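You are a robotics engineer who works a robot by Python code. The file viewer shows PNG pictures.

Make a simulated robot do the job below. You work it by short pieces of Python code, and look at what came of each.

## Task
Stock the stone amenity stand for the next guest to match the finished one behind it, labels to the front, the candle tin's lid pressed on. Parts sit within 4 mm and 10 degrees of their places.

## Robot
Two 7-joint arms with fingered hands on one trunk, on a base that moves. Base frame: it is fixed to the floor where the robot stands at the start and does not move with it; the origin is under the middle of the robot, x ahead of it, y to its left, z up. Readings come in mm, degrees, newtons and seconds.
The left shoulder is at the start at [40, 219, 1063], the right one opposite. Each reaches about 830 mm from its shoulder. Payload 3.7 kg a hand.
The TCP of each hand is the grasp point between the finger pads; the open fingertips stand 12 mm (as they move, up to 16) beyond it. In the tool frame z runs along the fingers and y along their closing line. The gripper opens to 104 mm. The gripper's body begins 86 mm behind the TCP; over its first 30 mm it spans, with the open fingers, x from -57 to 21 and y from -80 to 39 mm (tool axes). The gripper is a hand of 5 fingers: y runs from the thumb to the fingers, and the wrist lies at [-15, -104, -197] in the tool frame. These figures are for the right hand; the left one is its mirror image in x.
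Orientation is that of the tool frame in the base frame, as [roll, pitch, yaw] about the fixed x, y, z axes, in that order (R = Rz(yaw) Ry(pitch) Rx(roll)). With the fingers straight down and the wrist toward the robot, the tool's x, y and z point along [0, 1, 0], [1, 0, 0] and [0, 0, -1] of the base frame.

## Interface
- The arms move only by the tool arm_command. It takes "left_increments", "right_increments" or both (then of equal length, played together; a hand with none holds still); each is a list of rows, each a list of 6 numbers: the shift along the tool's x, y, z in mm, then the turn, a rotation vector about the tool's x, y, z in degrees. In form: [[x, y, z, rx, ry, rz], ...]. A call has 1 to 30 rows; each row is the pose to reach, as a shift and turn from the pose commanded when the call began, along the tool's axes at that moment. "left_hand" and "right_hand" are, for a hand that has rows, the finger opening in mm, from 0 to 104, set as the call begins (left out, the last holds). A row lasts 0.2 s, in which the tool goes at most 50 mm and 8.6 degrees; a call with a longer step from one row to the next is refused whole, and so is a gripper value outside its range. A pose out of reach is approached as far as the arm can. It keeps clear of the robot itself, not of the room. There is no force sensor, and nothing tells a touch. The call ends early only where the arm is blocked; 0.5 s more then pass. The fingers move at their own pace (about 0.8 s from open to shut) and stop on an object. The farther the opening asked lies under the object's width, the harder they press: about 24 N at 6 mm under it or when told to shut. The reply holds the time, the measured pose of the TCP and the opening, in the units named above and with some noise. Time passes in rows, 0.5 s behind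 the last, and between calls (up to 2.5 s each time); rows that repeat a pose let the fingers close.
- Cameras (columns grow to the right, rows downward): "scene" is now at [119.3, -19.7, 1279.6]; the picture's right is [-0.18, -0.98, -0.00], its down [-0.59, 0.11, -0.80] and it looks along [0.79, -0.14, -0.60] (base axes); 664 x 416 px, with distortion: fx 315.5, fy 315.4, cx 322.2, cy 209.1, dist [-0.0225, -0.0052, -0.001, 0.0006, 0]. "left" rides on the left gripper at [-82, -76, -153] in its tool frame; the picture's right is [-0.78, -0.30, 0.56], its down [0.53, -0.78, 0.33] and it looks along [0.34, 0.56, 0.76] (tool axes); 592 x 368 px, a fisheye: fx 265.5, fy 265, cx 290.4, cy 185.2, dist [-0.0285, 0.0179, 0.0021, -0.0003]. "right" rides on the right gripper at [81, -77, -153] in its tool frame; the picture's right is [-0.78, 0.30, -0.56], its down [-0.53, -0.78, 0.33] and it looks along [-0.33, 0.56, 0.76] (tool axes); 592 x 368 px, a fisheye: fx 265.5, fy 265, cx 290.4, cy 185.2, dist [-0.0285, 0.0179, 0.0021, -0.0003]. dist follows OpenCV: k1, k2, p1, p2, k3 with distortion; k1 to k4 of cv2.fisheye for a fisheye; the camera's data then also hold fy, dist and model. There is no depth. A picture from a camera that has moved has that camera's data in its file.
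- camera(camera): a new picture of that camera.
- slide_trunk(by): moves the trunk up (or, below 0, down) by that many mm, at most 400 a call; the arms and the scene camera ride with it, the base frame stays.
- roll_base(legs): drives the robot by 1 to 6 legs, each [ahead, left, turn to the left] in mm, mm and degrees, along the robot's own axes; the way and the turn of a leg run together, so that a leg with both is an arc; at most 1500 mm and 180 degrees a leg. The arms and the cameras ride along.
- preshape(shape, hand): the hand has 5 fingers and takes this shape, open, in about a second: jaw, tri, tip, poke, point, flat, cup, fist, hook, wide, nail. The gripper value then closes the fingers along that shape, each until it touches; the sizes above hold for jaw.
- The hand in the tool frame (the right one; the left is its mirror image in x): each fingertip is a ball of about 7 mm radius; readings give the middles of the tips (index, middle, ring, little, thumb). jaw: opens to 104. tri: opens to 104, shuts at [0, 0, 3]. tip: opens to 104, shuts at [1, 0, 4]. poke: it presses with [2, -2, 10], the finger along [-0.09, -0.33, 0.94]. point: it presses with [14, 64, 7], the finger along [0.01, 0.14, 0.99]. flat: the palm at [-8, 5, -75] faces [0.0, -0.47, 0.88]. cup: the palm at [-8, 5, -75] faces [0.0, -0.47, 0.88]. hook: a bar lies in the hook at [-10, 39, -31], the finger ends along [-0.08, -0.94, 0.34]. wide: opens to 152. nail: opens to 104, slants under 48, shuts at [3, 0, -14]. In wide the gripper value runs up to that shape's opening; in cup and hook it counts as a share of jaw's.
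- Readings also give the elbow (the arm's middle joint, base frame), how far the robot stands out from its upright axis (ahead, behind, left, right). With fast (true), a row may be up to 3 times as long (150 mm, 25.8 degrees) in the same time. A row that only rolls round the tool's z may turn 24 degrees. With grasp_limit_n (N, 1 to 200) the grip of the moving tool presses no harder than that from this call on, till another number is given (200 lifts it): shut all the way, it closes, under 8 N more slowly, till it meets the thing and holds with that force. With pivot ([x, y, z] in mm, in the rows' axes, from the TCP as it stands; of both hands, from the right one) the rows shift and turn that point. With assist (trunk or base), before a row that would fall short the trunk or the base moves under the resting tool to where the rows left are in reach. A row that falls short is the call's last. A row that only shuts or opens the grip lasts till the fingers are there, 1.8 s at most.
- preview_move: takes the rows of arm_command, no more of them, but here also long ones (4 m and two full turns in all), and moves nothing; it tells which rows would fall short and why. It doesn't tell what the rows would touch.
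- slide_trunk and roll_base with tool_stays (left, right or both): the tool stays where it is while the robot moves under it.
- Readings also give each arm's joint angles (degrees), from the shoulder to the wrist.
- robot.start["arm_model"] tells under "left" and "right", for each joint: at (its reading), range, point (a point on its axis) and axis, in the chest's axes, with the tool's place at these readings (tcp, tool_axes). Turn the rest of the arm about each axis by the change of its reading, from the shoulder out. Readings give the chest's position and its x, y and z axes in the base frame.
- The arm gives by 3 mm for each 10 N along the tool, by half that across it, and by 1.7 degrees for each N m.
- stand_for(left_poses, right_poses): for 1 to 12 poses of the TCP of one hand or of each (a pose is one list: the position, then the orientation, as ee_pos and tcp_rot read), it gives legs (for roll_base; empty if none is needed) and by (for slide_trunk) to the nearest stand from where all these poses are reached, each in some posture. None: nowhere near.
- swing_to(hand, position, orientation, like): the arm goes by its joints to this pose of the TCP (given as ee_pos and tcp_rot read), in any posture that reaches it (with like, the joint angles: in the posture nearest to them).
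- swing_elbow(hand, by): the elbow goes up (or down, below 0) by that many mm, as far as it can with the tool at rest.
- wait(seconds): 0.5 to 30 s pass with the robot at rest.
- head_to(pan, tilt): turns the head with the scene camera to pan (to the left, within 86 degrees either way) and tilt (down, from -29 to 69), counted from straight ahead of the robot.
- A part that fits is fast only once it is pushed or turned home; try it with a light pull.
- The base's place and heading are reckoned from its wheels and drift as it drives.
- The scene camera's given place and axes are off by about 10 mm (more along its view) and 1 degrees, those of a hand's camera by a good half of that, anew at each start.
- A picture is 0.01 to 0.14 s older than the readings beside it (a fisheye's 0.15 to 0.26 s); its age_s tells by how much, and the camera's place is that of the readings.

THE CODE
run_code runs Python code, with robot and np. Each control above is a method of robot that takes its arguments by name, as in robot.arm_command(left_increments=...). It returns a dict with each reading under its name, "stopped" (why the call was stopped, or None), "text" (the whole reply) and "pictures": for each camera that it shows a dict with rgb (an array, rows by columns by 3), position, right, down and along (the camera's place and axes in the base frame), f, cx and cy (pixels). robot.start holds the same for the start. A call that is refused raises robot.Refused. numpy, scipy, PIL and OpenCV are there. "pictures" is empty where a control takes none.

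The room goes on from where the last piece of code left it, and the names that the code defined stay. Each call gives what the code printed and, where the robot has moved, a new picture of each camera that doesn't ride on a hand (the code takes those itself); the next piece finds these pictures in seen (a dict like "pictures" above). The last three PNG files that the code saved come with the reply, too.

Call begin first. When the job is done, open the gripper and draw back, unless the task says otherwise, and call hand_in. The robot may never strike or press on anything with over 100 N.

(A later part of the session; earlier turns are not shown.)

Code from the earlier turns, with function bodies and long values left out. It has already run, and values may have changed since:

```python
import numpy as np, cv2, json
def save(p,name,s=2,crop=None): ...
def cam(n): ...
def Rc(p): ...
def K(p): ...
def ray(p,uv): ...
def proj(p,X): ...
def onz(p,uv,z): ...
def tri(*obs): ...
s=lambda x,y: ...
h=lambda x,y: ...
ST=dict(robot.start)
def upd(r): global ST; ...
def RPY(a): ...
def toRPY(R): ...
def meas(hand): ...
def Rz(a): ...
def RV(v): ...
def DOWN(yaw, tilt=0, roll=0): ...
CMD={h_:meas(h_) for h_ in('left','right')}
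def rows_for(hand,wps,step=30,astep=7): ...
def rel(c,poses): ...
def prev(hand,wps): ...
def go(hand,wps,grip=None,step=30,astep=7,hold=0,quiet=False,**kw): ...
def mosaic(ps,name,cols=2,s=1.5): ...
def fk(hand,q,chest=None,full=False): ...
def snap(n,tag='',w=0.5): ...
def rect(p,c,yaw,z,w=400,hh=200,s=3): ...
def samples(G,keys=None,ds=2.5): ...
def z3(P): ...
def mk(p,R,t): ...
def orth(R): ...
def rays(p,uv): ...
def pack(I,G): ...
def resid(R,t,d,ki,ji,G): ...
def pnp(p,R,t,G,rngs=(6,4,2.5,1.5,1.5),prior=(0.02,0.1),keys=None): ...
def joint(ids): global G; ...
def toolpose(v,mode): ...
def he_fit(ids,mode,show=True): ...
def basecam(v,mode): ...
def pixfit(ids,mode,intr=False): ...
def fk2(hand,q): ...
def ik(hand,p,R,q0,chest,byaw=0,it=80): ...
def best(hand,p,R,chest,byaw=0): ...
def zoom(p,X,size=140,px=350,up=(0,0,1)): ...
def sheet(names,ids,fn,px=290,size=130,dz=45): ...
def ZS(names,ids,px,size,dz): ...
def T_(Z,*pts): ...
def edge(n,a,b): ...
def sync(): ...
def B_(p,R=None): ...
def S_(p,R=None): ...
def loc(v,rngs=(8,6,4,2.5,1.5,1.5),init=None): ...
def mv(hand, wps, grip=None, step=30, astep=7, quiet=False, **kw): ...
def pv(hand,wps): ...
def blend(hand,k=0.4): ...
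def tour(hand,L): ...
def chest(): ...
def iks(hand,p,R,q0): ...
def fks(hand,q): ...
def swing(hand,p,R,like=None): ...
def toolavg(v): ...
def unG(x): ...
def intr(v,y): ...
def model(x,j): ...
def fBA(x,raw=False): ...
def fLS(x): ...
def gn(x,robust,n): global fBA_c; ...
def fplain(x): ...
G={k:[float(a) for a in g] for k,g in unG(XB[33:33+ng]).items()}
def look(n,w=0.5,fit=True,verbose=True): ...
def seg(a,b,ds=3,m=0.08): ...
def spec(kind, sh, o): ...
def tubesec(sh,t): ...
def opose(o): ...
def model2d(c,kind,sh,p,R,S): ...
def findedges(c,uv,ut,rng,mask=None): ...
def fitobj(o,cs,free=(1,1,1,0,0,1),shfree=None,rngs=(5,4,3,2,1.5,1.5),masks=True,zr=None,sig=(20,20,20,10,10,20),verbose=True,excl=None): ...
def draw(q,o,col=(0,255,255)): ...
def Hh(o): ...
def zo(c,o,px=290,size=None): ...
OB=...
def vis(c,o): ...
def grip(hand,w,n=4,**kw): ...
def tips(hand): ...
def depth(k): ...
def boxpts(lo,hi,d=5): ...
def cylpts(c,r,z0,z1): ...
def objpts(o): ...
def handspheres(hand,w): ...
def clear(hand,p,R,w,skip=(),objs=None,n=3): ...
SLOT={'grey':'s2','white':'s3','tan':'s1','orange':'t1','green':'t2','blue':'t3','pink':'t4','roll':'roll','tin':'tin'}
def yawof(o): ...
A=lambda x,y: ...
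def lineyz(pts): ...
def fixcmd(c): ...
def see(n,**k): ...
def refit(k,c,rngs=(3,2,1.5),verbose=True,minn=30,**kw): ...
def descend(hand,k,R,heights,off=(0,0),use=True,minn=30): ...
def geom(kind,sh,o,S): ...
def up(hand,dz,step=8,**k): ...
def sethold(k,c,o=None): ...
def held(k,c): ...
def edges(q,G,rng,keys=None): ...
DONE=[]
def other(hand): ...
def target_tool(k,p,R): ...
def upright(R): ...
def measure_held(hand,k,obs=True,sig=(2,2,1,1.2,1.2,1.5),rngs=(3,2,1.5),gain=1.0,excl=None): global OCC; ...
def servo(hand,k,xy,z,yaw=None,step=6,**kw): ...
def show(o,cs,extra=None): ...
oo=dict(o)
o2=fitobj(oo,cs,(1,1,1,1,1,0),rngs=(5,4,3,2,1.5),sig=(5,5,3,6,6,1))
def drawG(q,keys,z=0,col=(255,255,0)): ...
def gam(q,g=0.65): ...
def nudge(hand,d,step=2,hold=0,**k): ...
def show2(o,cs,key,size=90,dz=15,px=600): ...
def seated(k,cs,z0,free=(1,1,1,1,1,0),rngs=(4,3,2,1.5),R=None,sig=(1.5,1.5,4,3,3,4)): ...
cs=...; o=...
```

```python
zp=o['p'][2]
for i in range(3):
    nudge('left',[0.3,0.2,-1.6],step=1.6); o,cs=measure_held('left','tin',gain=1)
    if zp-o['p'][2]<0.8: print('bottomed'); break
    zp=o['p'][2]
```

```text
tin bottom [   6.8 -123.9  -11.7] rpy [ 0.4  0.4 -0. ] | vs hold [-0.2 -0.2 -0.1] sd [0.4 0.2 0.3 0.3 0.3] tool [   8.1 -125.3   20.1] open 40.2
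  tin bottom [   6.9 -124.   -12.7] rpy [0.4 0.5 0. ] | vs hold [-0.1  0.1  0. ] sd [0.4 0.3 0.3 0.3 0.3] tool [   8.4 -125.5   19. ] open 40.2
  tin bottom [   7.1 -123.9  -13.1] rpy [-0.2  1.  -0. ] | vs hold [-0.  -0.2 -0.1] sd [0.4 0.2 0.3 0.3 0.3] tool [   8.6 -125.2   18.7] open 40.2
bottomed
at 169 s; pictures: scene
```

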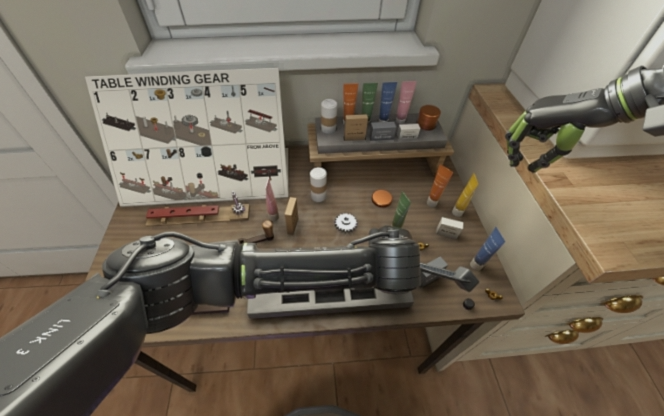

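```python
nudge('left',[0,0,1.5]); grip('left',62,n=5); print(ST['left_opening'])
a=see('left'); up('left',45); a2=see('left'); b=look('right',w=0)
for c_ in(a,a2,b): c_['mask']=None
o=seated('tin',[a2,b,a],-13.); OB['tin']=o; DONE.append('tin'); OCC=[OB[j] for j in DONE]
show2(o,[a2,b],'tin')
```

```text
63.3
look left 86 tool [   9.7 -125.    18.3] yaw -20.2 corr [-0.8  0.9  1.3 -0.1  0.1 -0.1] n 230 med 0.15
left at [  11.1 -124.7   62.1] err [ 1.4  0.3 -1.2] [ 0.1 -0.1  0.3] open 63.3 q [ 60.  -4. -90.  87.  23. -79.  74.] el [-103.  217.  266.]
look left 87 tool [   9.7 -124.5   63.3] yaw -20.1 corr [-0.7  0.4  1.6 -0.1  0.1 -0.1] n 281 med 0.15
look right 88 tool [  80.4 -332.1  224.7] yaw 45.3 corr [-0.5  0.5 -0.2 -0.   0.1 -0.1] n 223 med 0.15
tin p [   7.5 -123.8  -13.7] rpy [-0.3  1.4 -0. ] sh [23.9 38.  21.4 46.1] n 138 med 0.19 sd [0.3 0.3 0.3 0.4 0.3]
at 174 s; pictures: scene, a.png
```

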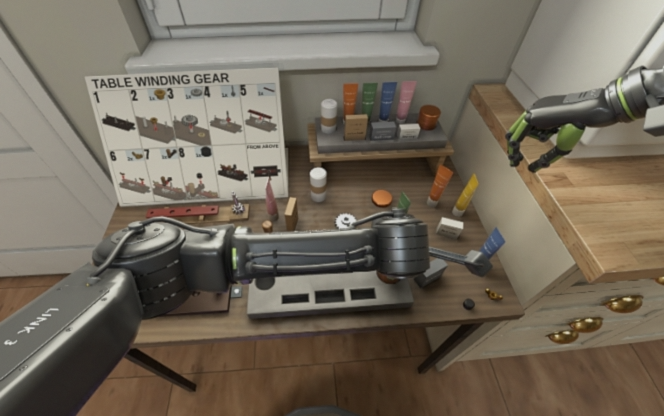

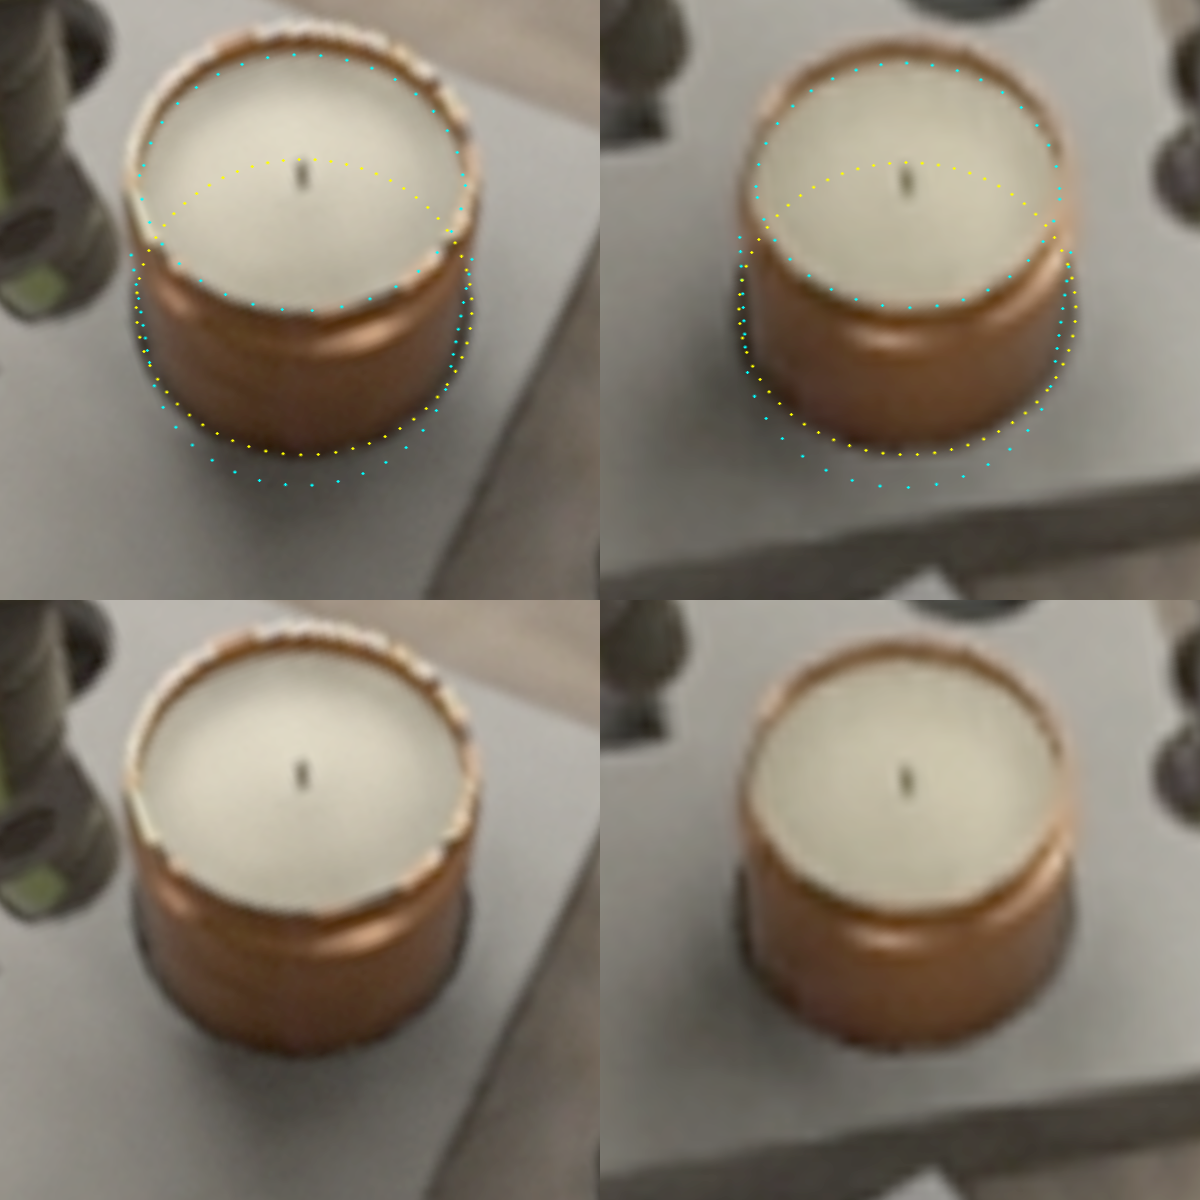

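```python
OBS=([80,180,130],DOWN(-72,-18))
W=[([10,-124,140],DOWN(-20)),([50,100,150],DOWN(-45)),OBS]; print(pv('left',W),clear('left',*OBS,62)); mv('left',W); see('left')
o=OB['grey']; Rg=DOWN(yawof(o)); W=[([30,-240,170],DOWN(25)),(np.r_[o['p'][:2],80],Rg)]; print(pv('right',W+[(np.r_[o['p'][:2],11],Rg)]),clear('right',np.r_[o['p'][:2],11],Rg,38,['grey']))
see('right'); mv('right',W,grip=38); c=see('right'); o2=refit('grey',c)
show(o2,[c,look('left',w=0)])
```

```text
True [('pink', 78.0), ('plate', 81.0), ('crank', 107.0)]
left at [ 81.5 180.2 129.7] err [ 1.5  0.2 -0.3] [ 0.1 -0.3  0.1] open 63.4 q [ 59.  53. -72.  94. 113. -42. -55.] el [-191.  502.  323.]
look left 89 tool [ 81.3 179.2 129.8] yaw -72.1 corr [ 0.6 -0.6  0.  -0.1  0.1 -0.1] n 463 med 0.13
True [('stand', 24.0), ('tin', 34.0), ('counter', 51.0)]
look right 90 tool [  80.5 -332.3  225.2] yaw 45.2 corr [-0.4 -0.   0.1 -0.   0.2 -0.2] n 467 med 0.10
right at [   2.1 -209.4   79.5] err [-0.8 -0.9 -0.5] [0.1 0.1 0.4] open 35.9 q [ 70.  73. -99. 122.  43. -39.  45.] el [-267. -476.  387.]
look right 91 tool [   1.6 -209.6   80.3] yaw 24.4 corr [-0.3  0.3  0.6 -0.1  0.  -0.1] n 454 med 0.17
  refit grey shift [-0.2 -0.2  0. ] good 77 of 99
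look left 92 tool [ 80.7 180.  129. ] yaw -72.1 corr [ 1.1  0.7  0.8 -0.1  0.1 -0.1] n 463 med 0.13
at 181 s; pictures: scene, a.png
```

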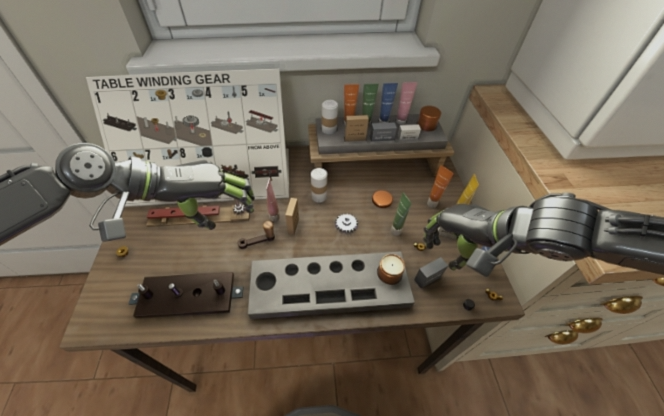

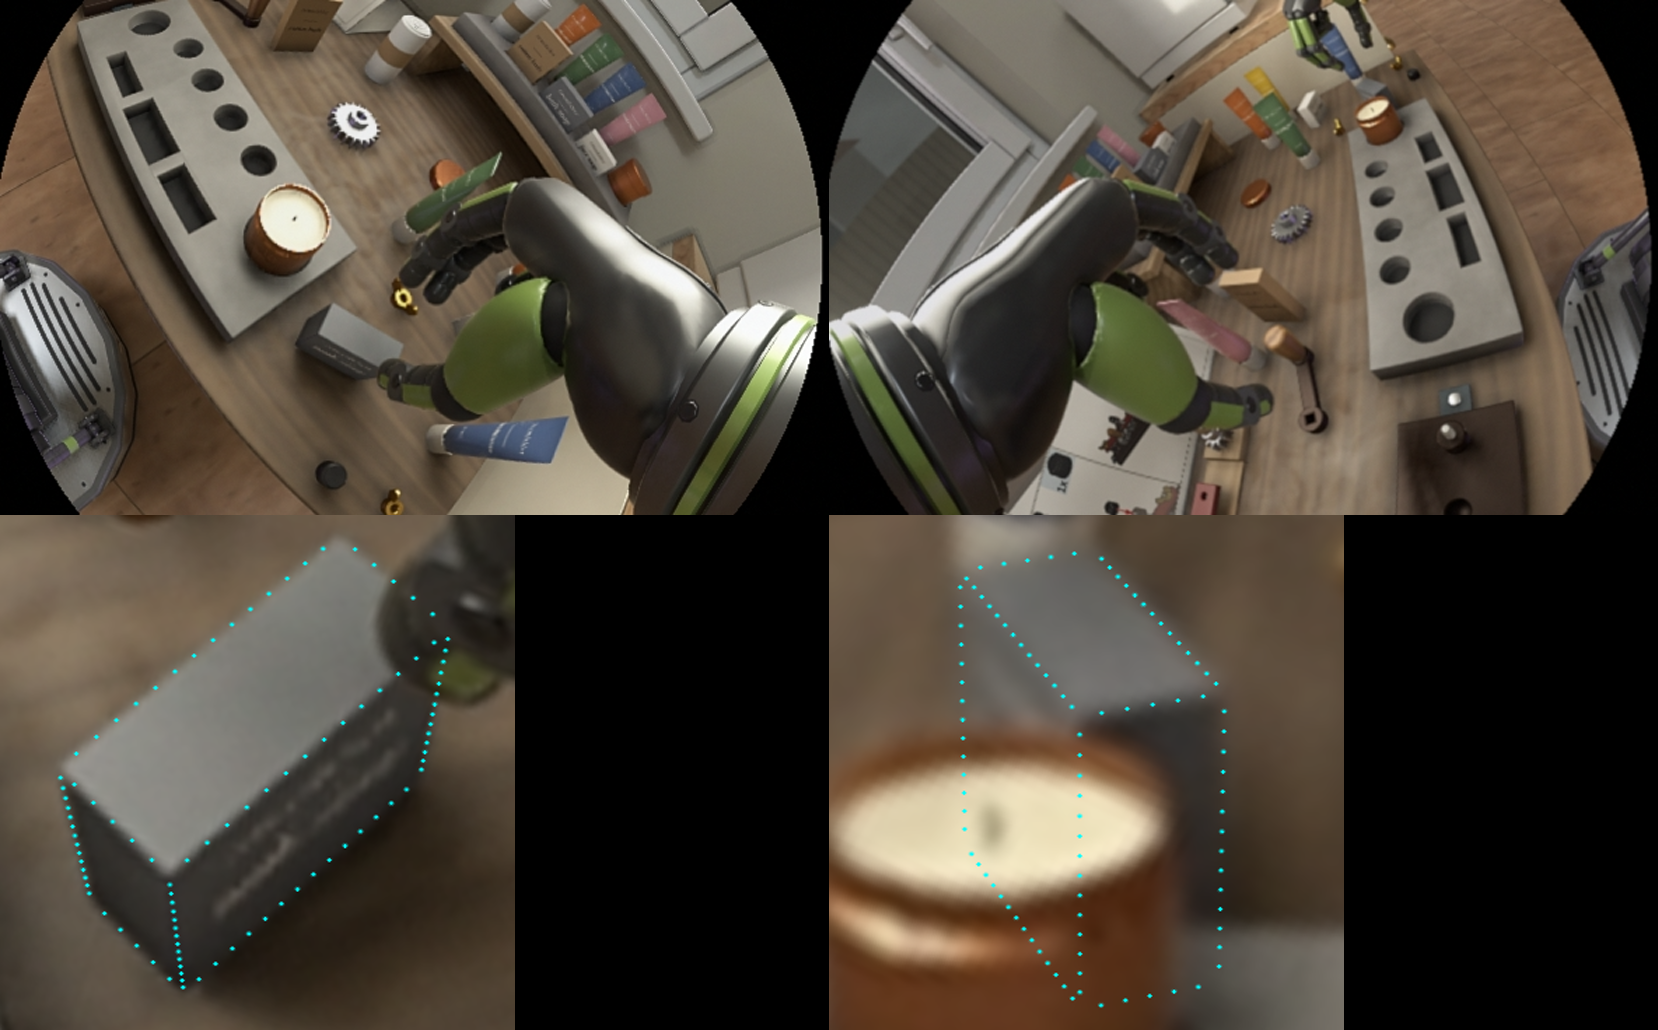

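```python
def pick(hand,k,R,heights,F=10,lift=25,minn=30):
    cs,ok=descend(hand,k,R,heights,minn=minn)
    if not ok: show(OB[k],[cs[-1]]); return False
    o2=refit(k,cs[-1],verbose=False,minn=minn); d=R.T@(o2['p']+[0,0,cs[-1]['tool'][0][2]-o2['p'][2]]-cs[-1]['tool'][0]); print('offset in tool',d)
    if np.linalg.norm(d[:2])>1.2: nudge(hand,R@[d[0],d[1],0]); cs.append(see(hand)); o2=refit(k,cs[-1],minn=minn)
    sethold(k,cs[-1],o2)
    grip(hand,0,n=6,grasp_limit_n=F); print('closed',ST[hand+'_opening'],tips(hand)[[0,1,4]].tolist())
    o,c1=measure_held(hand,k,obs=False,sig=(2,2,0.3,1.5,1.5,3),rngs=(4,3,2,1.5))
    up(hand,lift,step=7,quiet=True); o2,c2=measure_held(hand,k,obs=False,sig=(1.5,1.5,0.4,1.5,1.5,2))
    mosaic([cv2.resize(i['rgb'],None,fx=1.4,fy=1.4,interpolation=cv2.INTER_CUBIC) for i in(c1[0],c2[0],gam(zo(c1[0],o,368)),gam(zo(c2[0],o2,368)))],'a.png',2,1)
    return True
pick('right','grey',Rg,[42,22,12])
```

```text
look right 93 tool [   2.8 -209.1   41. ] yaw 23.9 corr [-1.   0.3  1.5 -0.1 -0.1 -0.2] n 374 med 0.19
  refit grey shift [-0.  -0.2  0. ] good 75 of 99
  part - tool [  0.    0.4 -66.6]
look right 94 tool [   3.1 -209.4   23.1] yaw 24.3 corr [-0.5  0.9  1.  -0.1 -0.  -0.2] n 325 med 0.22
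  refit grey shift [-0.  -0.2  0. ] good 69 of 99
  part - tool [ -0.4   0.7 -48.6]
look right 95 tool [   2.7 -208.1   11.3] yaw 24.4 corr [-0.9  1.   1.2 -0.2 -0.1 -0.2] n 300 med 0.22
  refit grey shift [ 0.1 -0.2  0. ] good 67 of 99
  part - tool [  0.3  -0.5 -36.8]
offset in tool [-0.6  0.   0. ]
closed 20.2 [[10.0, 16.8, 4.4], [-9.0, 17.4, 3.1], [0.4, -16.4, 2.7]]
  grey bottom [   4.7 -208.6  -25.8] rpy [-0.1  0.1 23.5] | vs hold [1.6 0.2 0. ] sd [0.6 0.4 0.3 0.4 0.6 0.4] tool [   2.8 -208.3   11. ] open 20.2
  grey bottom [   5.4 -208.9   -2.9] rpy [-0.2 -0.3 23.1] | vs hold [ 0.1 -0.1 -0.1] sd [0.6 0.2 0.4 0.2 0.5 0.3] tool [   3.2 -208.5   34. ] open 20.2
at 190 s; pictures: scene, a.png
```

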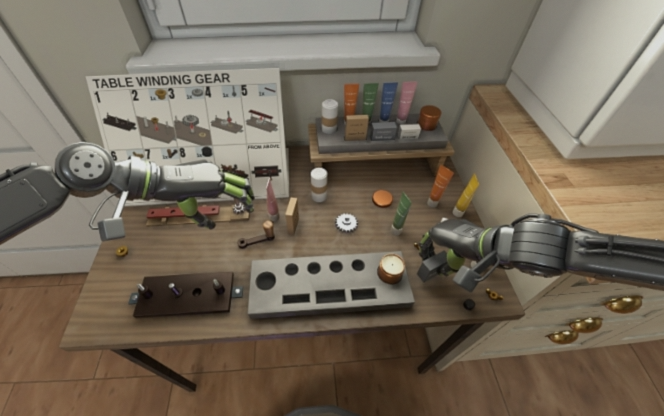

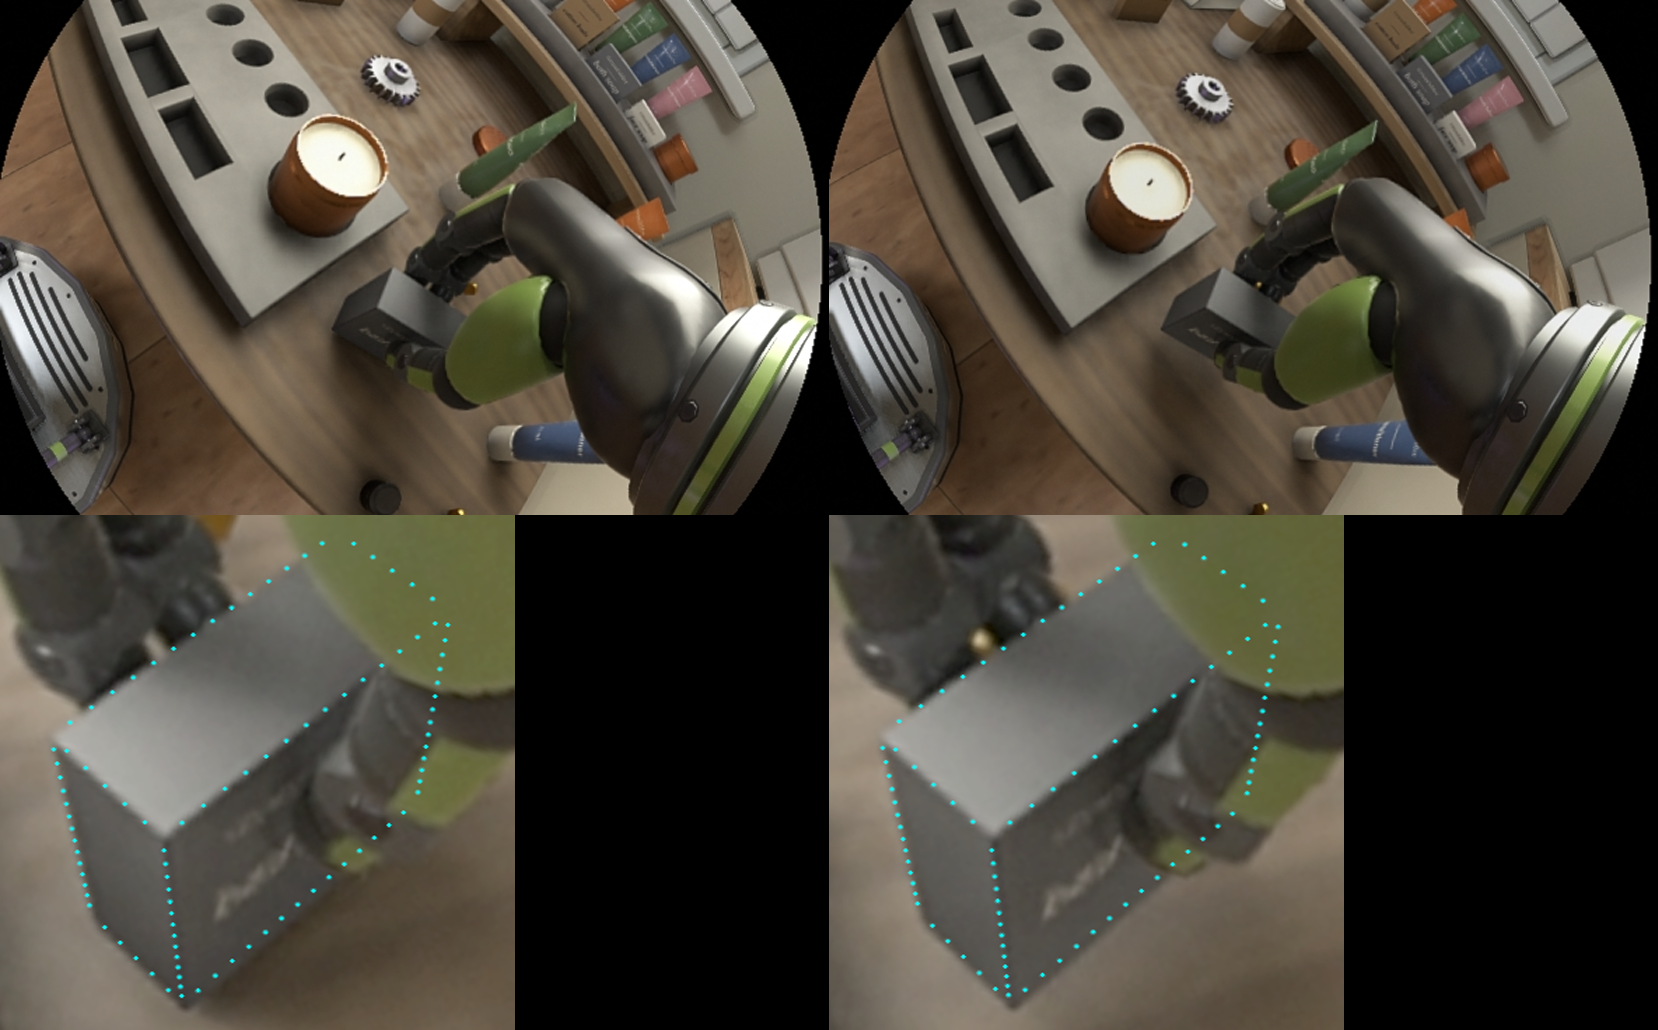

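```python
def carry(hand,k,zc,zend,via=(),yaw=0.):
    g=G[SLOT[k]]; p,R=S_(*CMD[hand]); Ro=Rz(yaw); pt,Rt=target_tool(k,[g[0],g[1],zc],Ro)
    W=[(np.r_[p[:2],pt[2]],R)]+[(np.r_[v[:2],pt[2]],DOWN(v[2])) for v in via]+[(pt,Rt),target_tool(k,[g[0],g[1],zend],Ro)]
    t=pv(hand,W)
    if t is not True: print(t); return False
    return mv(hand,W,step=22,astep=6)
def align(hand,k,yaw=0.,zs=(11,),z1=2.8,tol=0.45,n=4,**kw):
    g=G[SLOT[k]]
    for z in zs: o,cs=servo(hand,k,g,z,yaw,gain=0.7,**kw)
    for i in range(n):
        o,cs=servo(hand,k,g,z1,yaw,gain=0.5,step=4,**kw); e=o['p'][:2]-g[:2]
        if np.abs(e).max()<tol: break
    print('lateral error',e); return o,cs
if carry('right','grey',75,28):
    o,cs=measure_held('right','grey'); o,cs=align('right','grey'); show2(o,cs,'s2')
```

```text
right at [-33.9   1.9  64.5] err [ 0.9 -0.2 -0.3] [-0.  -0.1  0.1] open 18.9 q [ 64.  28. -99. 124.  22. -91.  98.] el [-114. -306.  292.]
  grey bottom [-33.3   2.6  29.4] rpy [ 0.3 -0.7  1.1] | vs hold [-1.1  0.8  0.7] sd [0.2 0.2 0.2 0.2 0.3 0.2] tool [-33.9   2.8  65.5] open 18.9
  grey bottom [-33.9   1.4  10.3] rpy [ 0.5  0.2 -0.5] | vs hold [-0.3  0.2 -0.2] sd [0.2 0.1 0.2 0.2 0.2 0.2] tool [-33.9   1.4  46.6] open 18.9
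  grey bottom [-33.7   0.3   2.9] rpy [-0.1  0.3 -0.1] | vs hold [-0.1  0.1  0.1] sd [0.2 0.1 0.2 0.2 0.2 0.2] tool [-33.6   0.6  39. ] open 18.9
  grey bottom [-33.7   0.5   3. ] rpy [-0.1  0.2 -0.5] | vs hold [-0.   0.2  0.1] sd [0.1 0.1 0.2 0.2 0.2 0.2] tool [-33.6   0.7  39.2] open 19.1
  grey bottom [-33.3   1.3   1.9] rpy [-0.3 -0.3 -0.1] | vs hold [-0.   0.   0.1] sd [0.2 0.2 0.2 0.2 0.2 0.2] tool [-33.5   1.7  37.9] open 19.1
lateral error [-0.1  0.3]
at 199 s; pictures: scene, a.png
```

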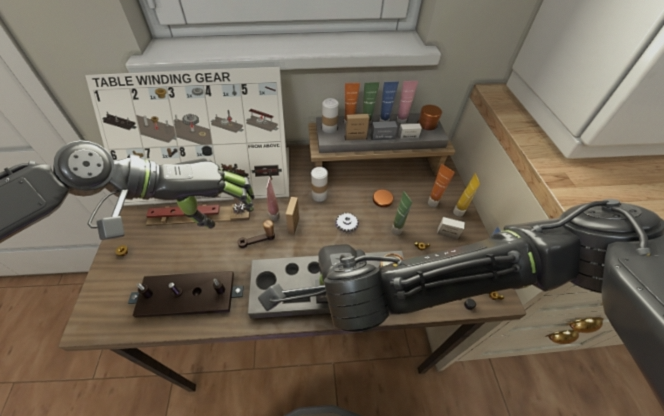

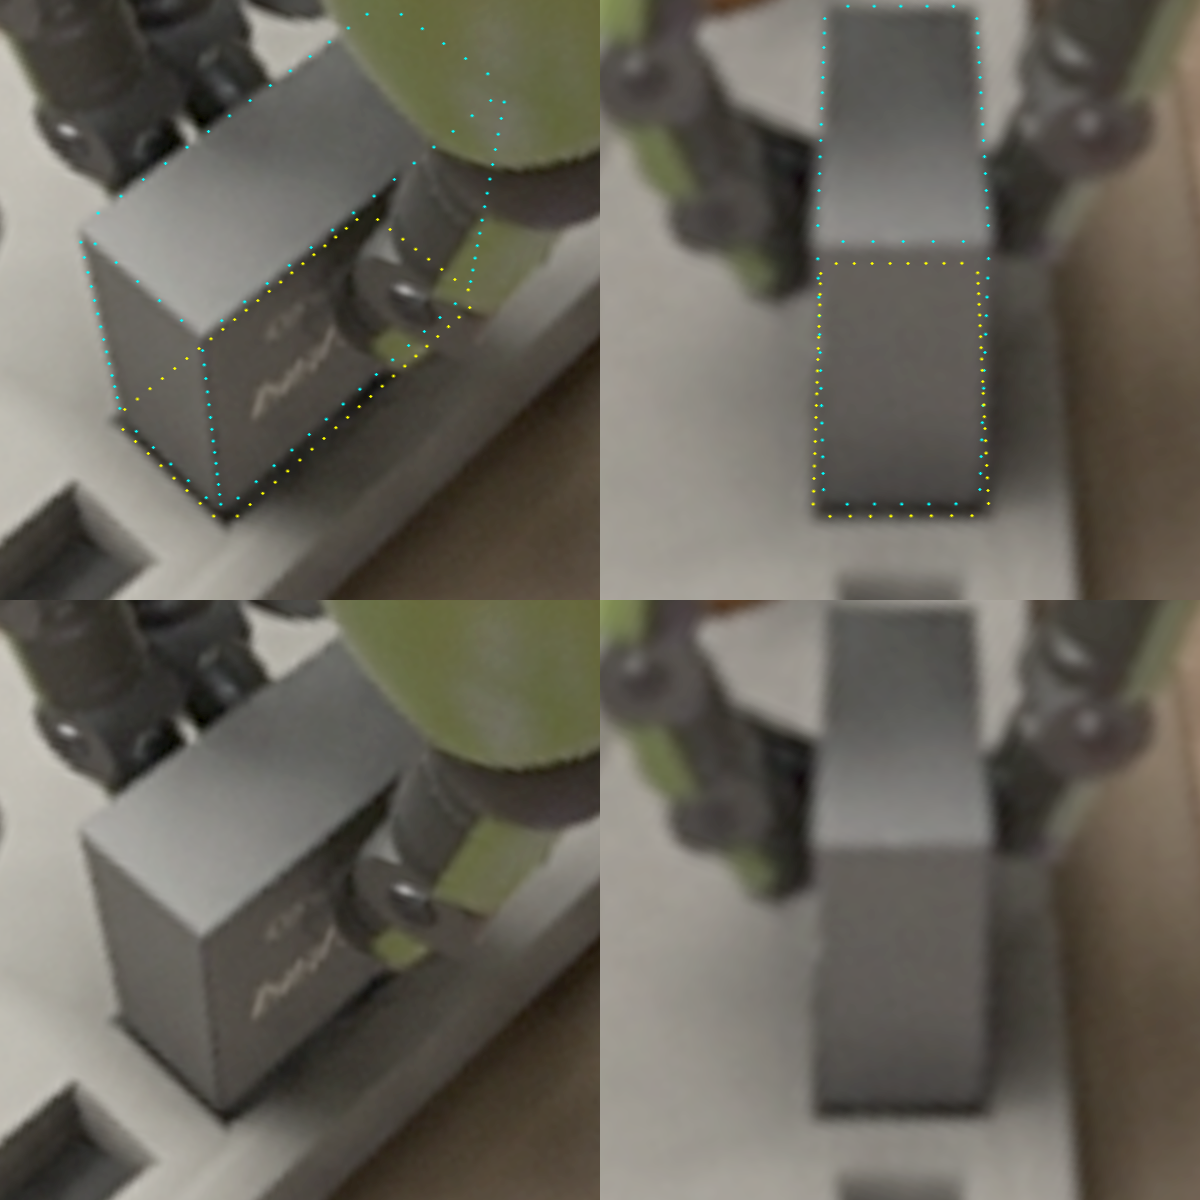

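```python
def insert(hand,k,o,zend=-12.6,first=4.5,stepz=3.5,**kw):
    g=G[SLOT[k]]; z=o['p'][2]; i=0; zc=z
    while z>zend+0.7 and i<8:
        dz=min(first if i==0 else stepz,z-zend); e=np.array(g[:2])-o['p'][:2]; lat=np.clip(e*0.4,-.4,.4) if i>0 else [0,0]
        nudge(hand,[lat[0],lat[1],-dz],step=1.5); zc-=dz; o,cs=measure_held(hand,k,gain=0.6,**kw); i+=1
        if z-o['p'][2]<dz*0.35 or o['p'][2]-zc>2.8: print('not following: lag',round(o['p'][2]-zc,1)); z=o['p'][2]; break
        z=o['p'][2]
    return o,cs
o,cs=insert('right','grey',o); show2(o,cs,'s2',dz=25)
```

```text
grey bottom [-33.    0.8  -1.1] rpy [-0.3 -0.3 -0. ] | vs hold [0.1 0.  0. ] sd [0.3 0.2 0.2 0.2 0.3 0.2] tool [-33.2   1.2  35. ] open 19.1
  grey bottom [-32.3  -0.1  -5.9] rpy [-1.8 -0.1 -1.1] | vs hold [ 0.9 -1.3 -0.6] sd [0.3 0.2 0.2 0.2 0.3 0.2] tool [-33.5   1.6  30.7] open 18.0
  grey bottom [-33.   -0.4  -8.1] rpy [-1.5  0.3  0.1] | vs hold [ 0.  -0.6 -0. ] sd [0.4 0.3 0.2 0.3 0.5 0.2] tool [-33.7   1.3  28.3] open 18.0
  grey bottom [-33.    0.2 -11. ] rpy [-1.5  0.5  0.6] | vs hold [-0.4 -0.1  0.4] sd [0.4 0.3 0.2 0.3 0.4 0.3] tool [-33.4   1.8  25. ] open 18.0
  grey bottom [-32.   -0.5 -12.8] rpy [-1.9  0.  -0.4] | vs hold [ 0.4 -0.5 -0.2] sd [0.4 0.2 0.2 0.3 0.4 0.2] tool [-33.    1.5  23.5] open 18.0
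at 206 s; pictures: scene, a.png
```

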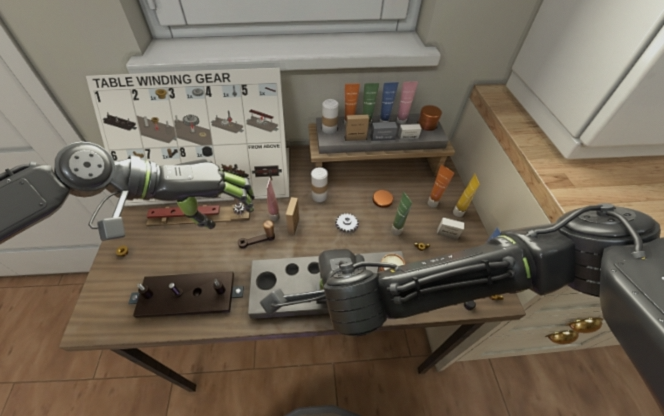

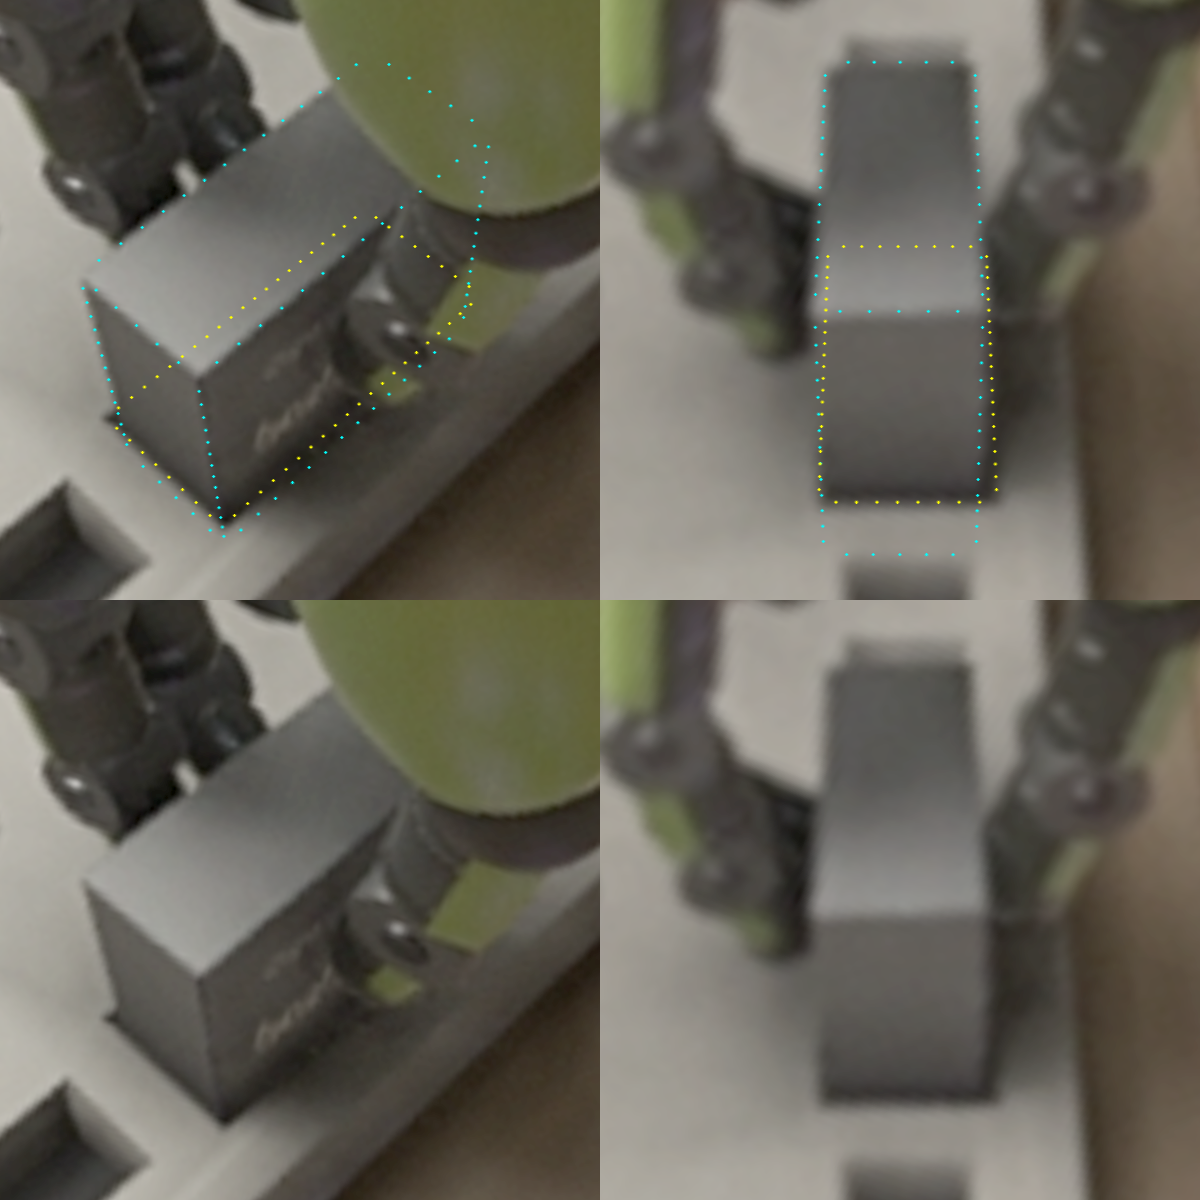

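```python
def release(hand,k,w,lift=45,zr=None,z0=-13.,last=-0.8,dz=25,size=90):
    global OCC
    if last: nudge(hand,[0,0,last])
    grip(hand,w,n=5); print('open',ST[hand+'_opening']); up(hand,lift,step=9,quiet=True)
    OCC=[OB[j] for j in DONE]+[dict(OB[k],p=np.r_[G[SLOT[k]][:2],z0],R=np.eye(3))]
    a=see(hand); b=look(other(hand),w=0); a['mask']=None; b['mask']=None
    o=seated(k,[a,b],z0,free=(1,1,1,1,1,OB[k]['kind']!='cyl')); OB[k]=o
    if k not in DONE: DONE.append(k)
    OCC=[OB[j] for j in DONE]; print('off centre',o['p'][:2]-G[SLOT[k]][:2]); show2(o,[a,b],SLOT[k],dz=dz,size=size)
release('right','grey',36)
```

```text
open 35.1
look right 118 tool [-33.8   3.7  65.9] yaw 0.8 corr [-0.7  0.3  0.7  0.1 -0.1 -0. ] n 312 med 0.17
look left 119 tool [ 80.6 180.7 129.4] yaw -72.1 corr [ 0.8  0.5  0.3 -0.  -0.  -0.1] n 340 med 0.11
grey p [-32.7   0.7 -14.6] rpy [-0.4 -0.4 -0.2] sh [11.3 27.8 49.2] n 115 med 0.11 sd [0.5 0.3 0.2 0.3 0.6 0.2]
off centre [ 0.5 -0.3]
at 211 s; pictures: scene, a.png
```

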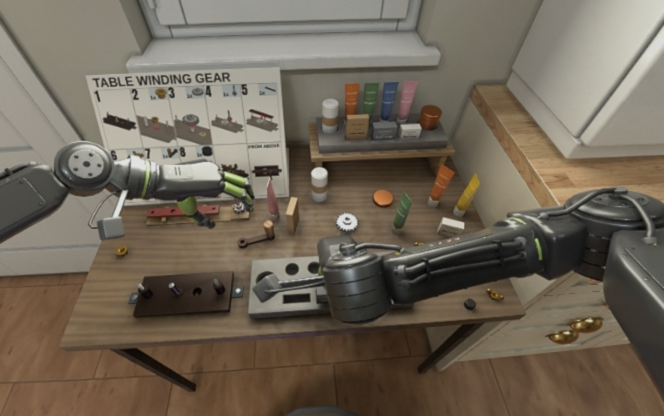

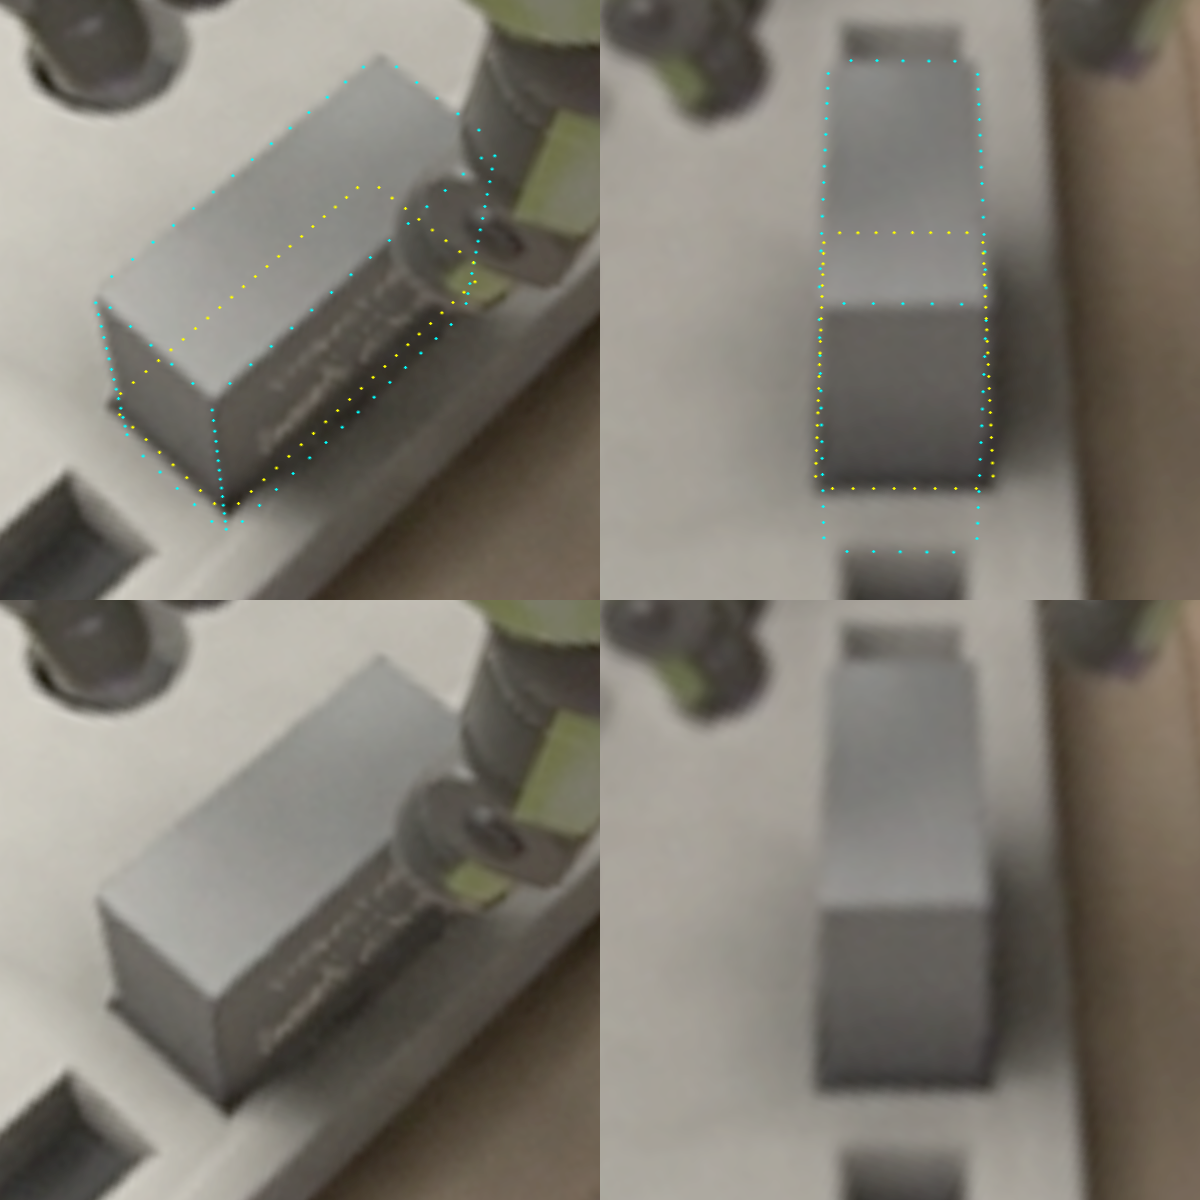

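```python
OBS2=([90,310,130],DOWN(-72,-15)); print(pv('left',[OBS2]),clear('left',*OBS2,62)); see('left',verbose=False); mv('left',[OBS2])
o=OB['roll']; Rr=DOWN(72,0,-16); pr=np.r_[o['p'][:2],46]
print(clear('right',pr,Rr,52,['roll']))
for yaw in(20,40,60): print(yaw,clear('right',np.r_[G['roll'][:2],57],DOWN(yaw,0,-16),52,['roll']),iks('right',np.r_[G['roll'][:2],57],DOWN(yaw,0,-16),ST['right_joint angles'])[:3])
W=[([-20,0,150],DOWN(0)),([120,-20,150],DOWN(40,0,-8)),(np.r_[o['p'][:2],150],Rr),(np.r_[o['p'][:2],110],Rr)]
print([clear('right',p,R,52,['roll'],n=1) for p,R in W]); print(pv('right',W+[(pr,Rr)]))
```

```text
True [('plate', 86.0), ('shaft', 129.0), ('redbar', 148.0)]
left at [ 90.  306.1 129.5] err [-0.  -3.9 -0.5] [-0.   0.2  0. ] open 63.4 q [ 57.  60. -66.  82. 124. -57. -71.] el [-229.  531.  338.]
[('shelf', 23.0), ('refstand', 25.0), ('poster', 37.0)]
20 [('plate', 24.0), ('stand', 43.0), ('crank', 75.0)] (array([ 62.,   2., -94.,  96.,  21., -92.,  70.]), np.float64(0.0), np.float64(23.0))
40 [('plate', 18.0), ('stand', 43.0), ('grey', 72.0)] (array([ 55.,   9., -87., 101.,  17., -81.,  47.]), np.float64(0.0), np.float64(32.0))
60 [('plate', 15.0), ('stand', 43.0), ('grey', 67.0)] (array([ 52.,  15., -82., 103.,  25., -67.,  24.]), np.float64(0.0), np.float64(38.0))
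[[('grey', 105.0)], [('tan', 105.0)], [('refstand', 73.0)], [('shelf', 48.0)]]
True
at 214 s; pictures: scene
```

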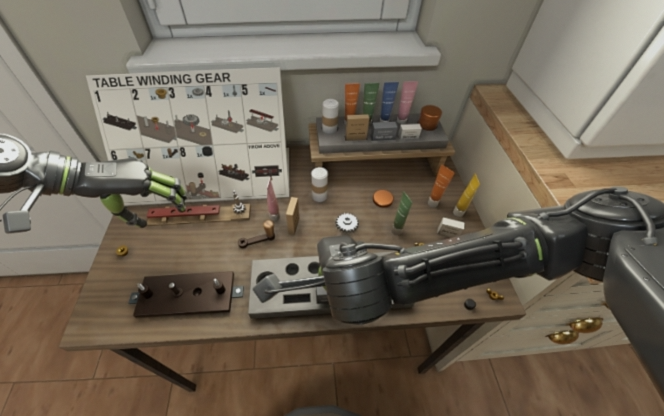

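```python
see('right',verbose=False); mv('right',W,grip=54); c=see('right'); o2=refit('roll',c); show(o2,[c,look('left',w=0)])
```

```text
right at [245.4   1.5 109.4] err [ 1.8 -3.8 -0.6] [ 0.1  0.1 -0.1] open 54.1 q [ 77.  16. -87.  53.  94. -43. -47.] el [ -69. -244.  354.]
look right 122 tool [245.    1.5 109.6] yaw 71.8 corr [-1.  -0.2  0.5  0.1  0.1 -0.1] n 106 med 0.14
  refit roll shift [-0.2 -1.   0. ] good 76 of 92
look left 123 tool [ 89.6 305.6 129.4] yaw -72.0 corr [ 0.2 -0.2  0.2 -0.   0.  -0. ] n 321 med 0.14
at 219 s; pictures: scene, a.png
```

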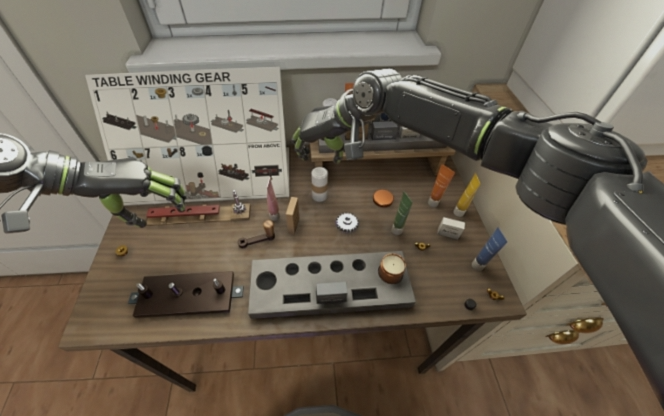

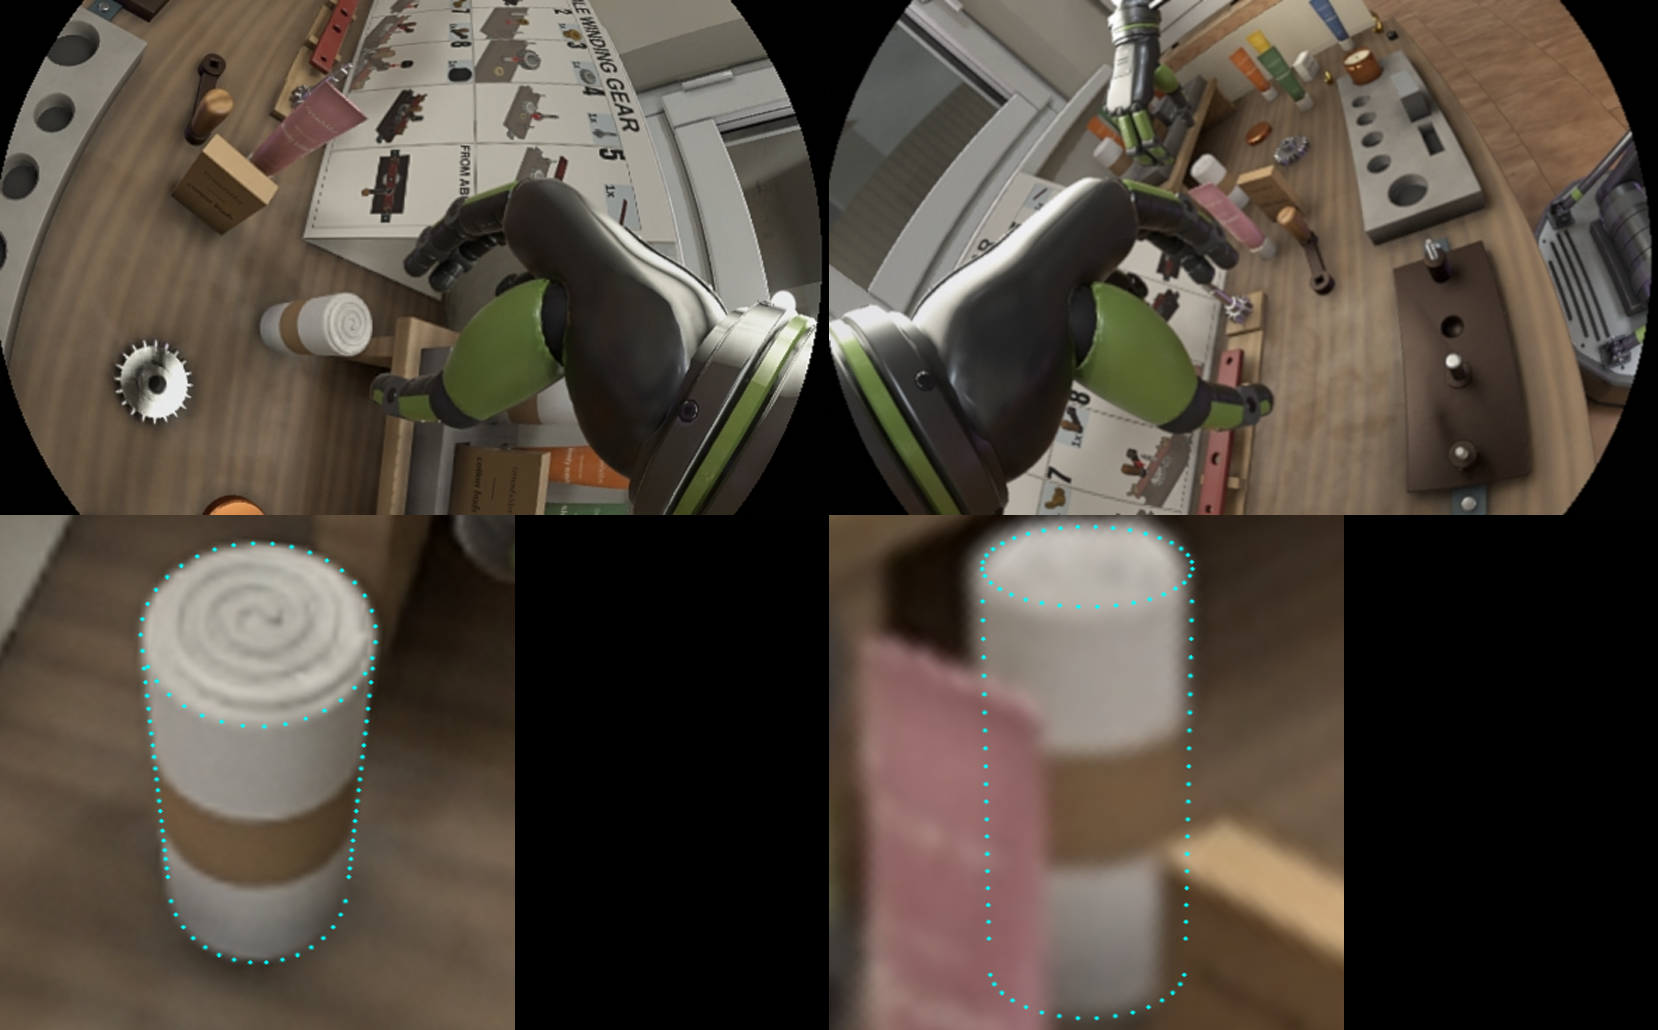

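```python
OB['roll']['p']=OB['roll']['p']+[-0.6,-0.3,0]
pick('right','roll',Rr,[78,58,44],lift=22)
```

```text
look right 124 tool [242.4   6.4  78. ] yaw 71.8 corr [-0.8 -0.4  0.1  0.1  0.  -0.1] n 80 med 0.14
  refit roll shift [-0.1 -0.5  0. ] good 68 of 92
  part - tool [   0.4   -1.8 -102. ]
look right 125 tool [242.    5.7  58.2] yaw 72.4 corr [-0.8  1.3 -0.2  0.  -0.  -0.1] n 49 med 0.09
  refit roll shift [ 0.2 -0.5  0. ] good 67 of 92
  part - tool [  1.1  -1.2 -82.2]
look right 126 tool [242.2   6.   45.7] yaw 72.0 corr [-1.6 -0.3  0.  -0.   0.  -0. ] n 35 med 0.07
  refit roll shift [ 0.1 -0.   0. ] good 62 of 92
  part - tool [  0.8  -1.  -69.7]
offset in tool [-1.  -0.7  0.3]
look right 127 tool [243.    4.4  46.3] yaw 71.9 corr [-1.3  0.1  0.1 -0.   0.  -0.1] n 34 med 0.06
  refit roll shift [1.1 0.3 0. ] good 61 of 92
closed 30.3 [[9.4, 22.5, 3.8], [-9.1, 21.3, 3.9], [-0.2, -25.3, 2.8]]
  roll bottom [243.1   3.7 -24.2] rpy [-0.3  1.6  0. ] | vs hold [-1.1 -1.6 -0.1] sd [0.8 0.5 0.3 0.3 0.5] tool [243.    4.5  46.1] open 30.3
  roll bottom [243.3   2.8  -3.5] rpy [-0.7  1.8 -0. ] | vs hold [-0.4 -0.6  0.1] sd [0.6 0.2 0.3 0.2 0.4] tool [243.7   4.2  66.8] open 30.3
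at 229 s; pictures: scene, a.png
```

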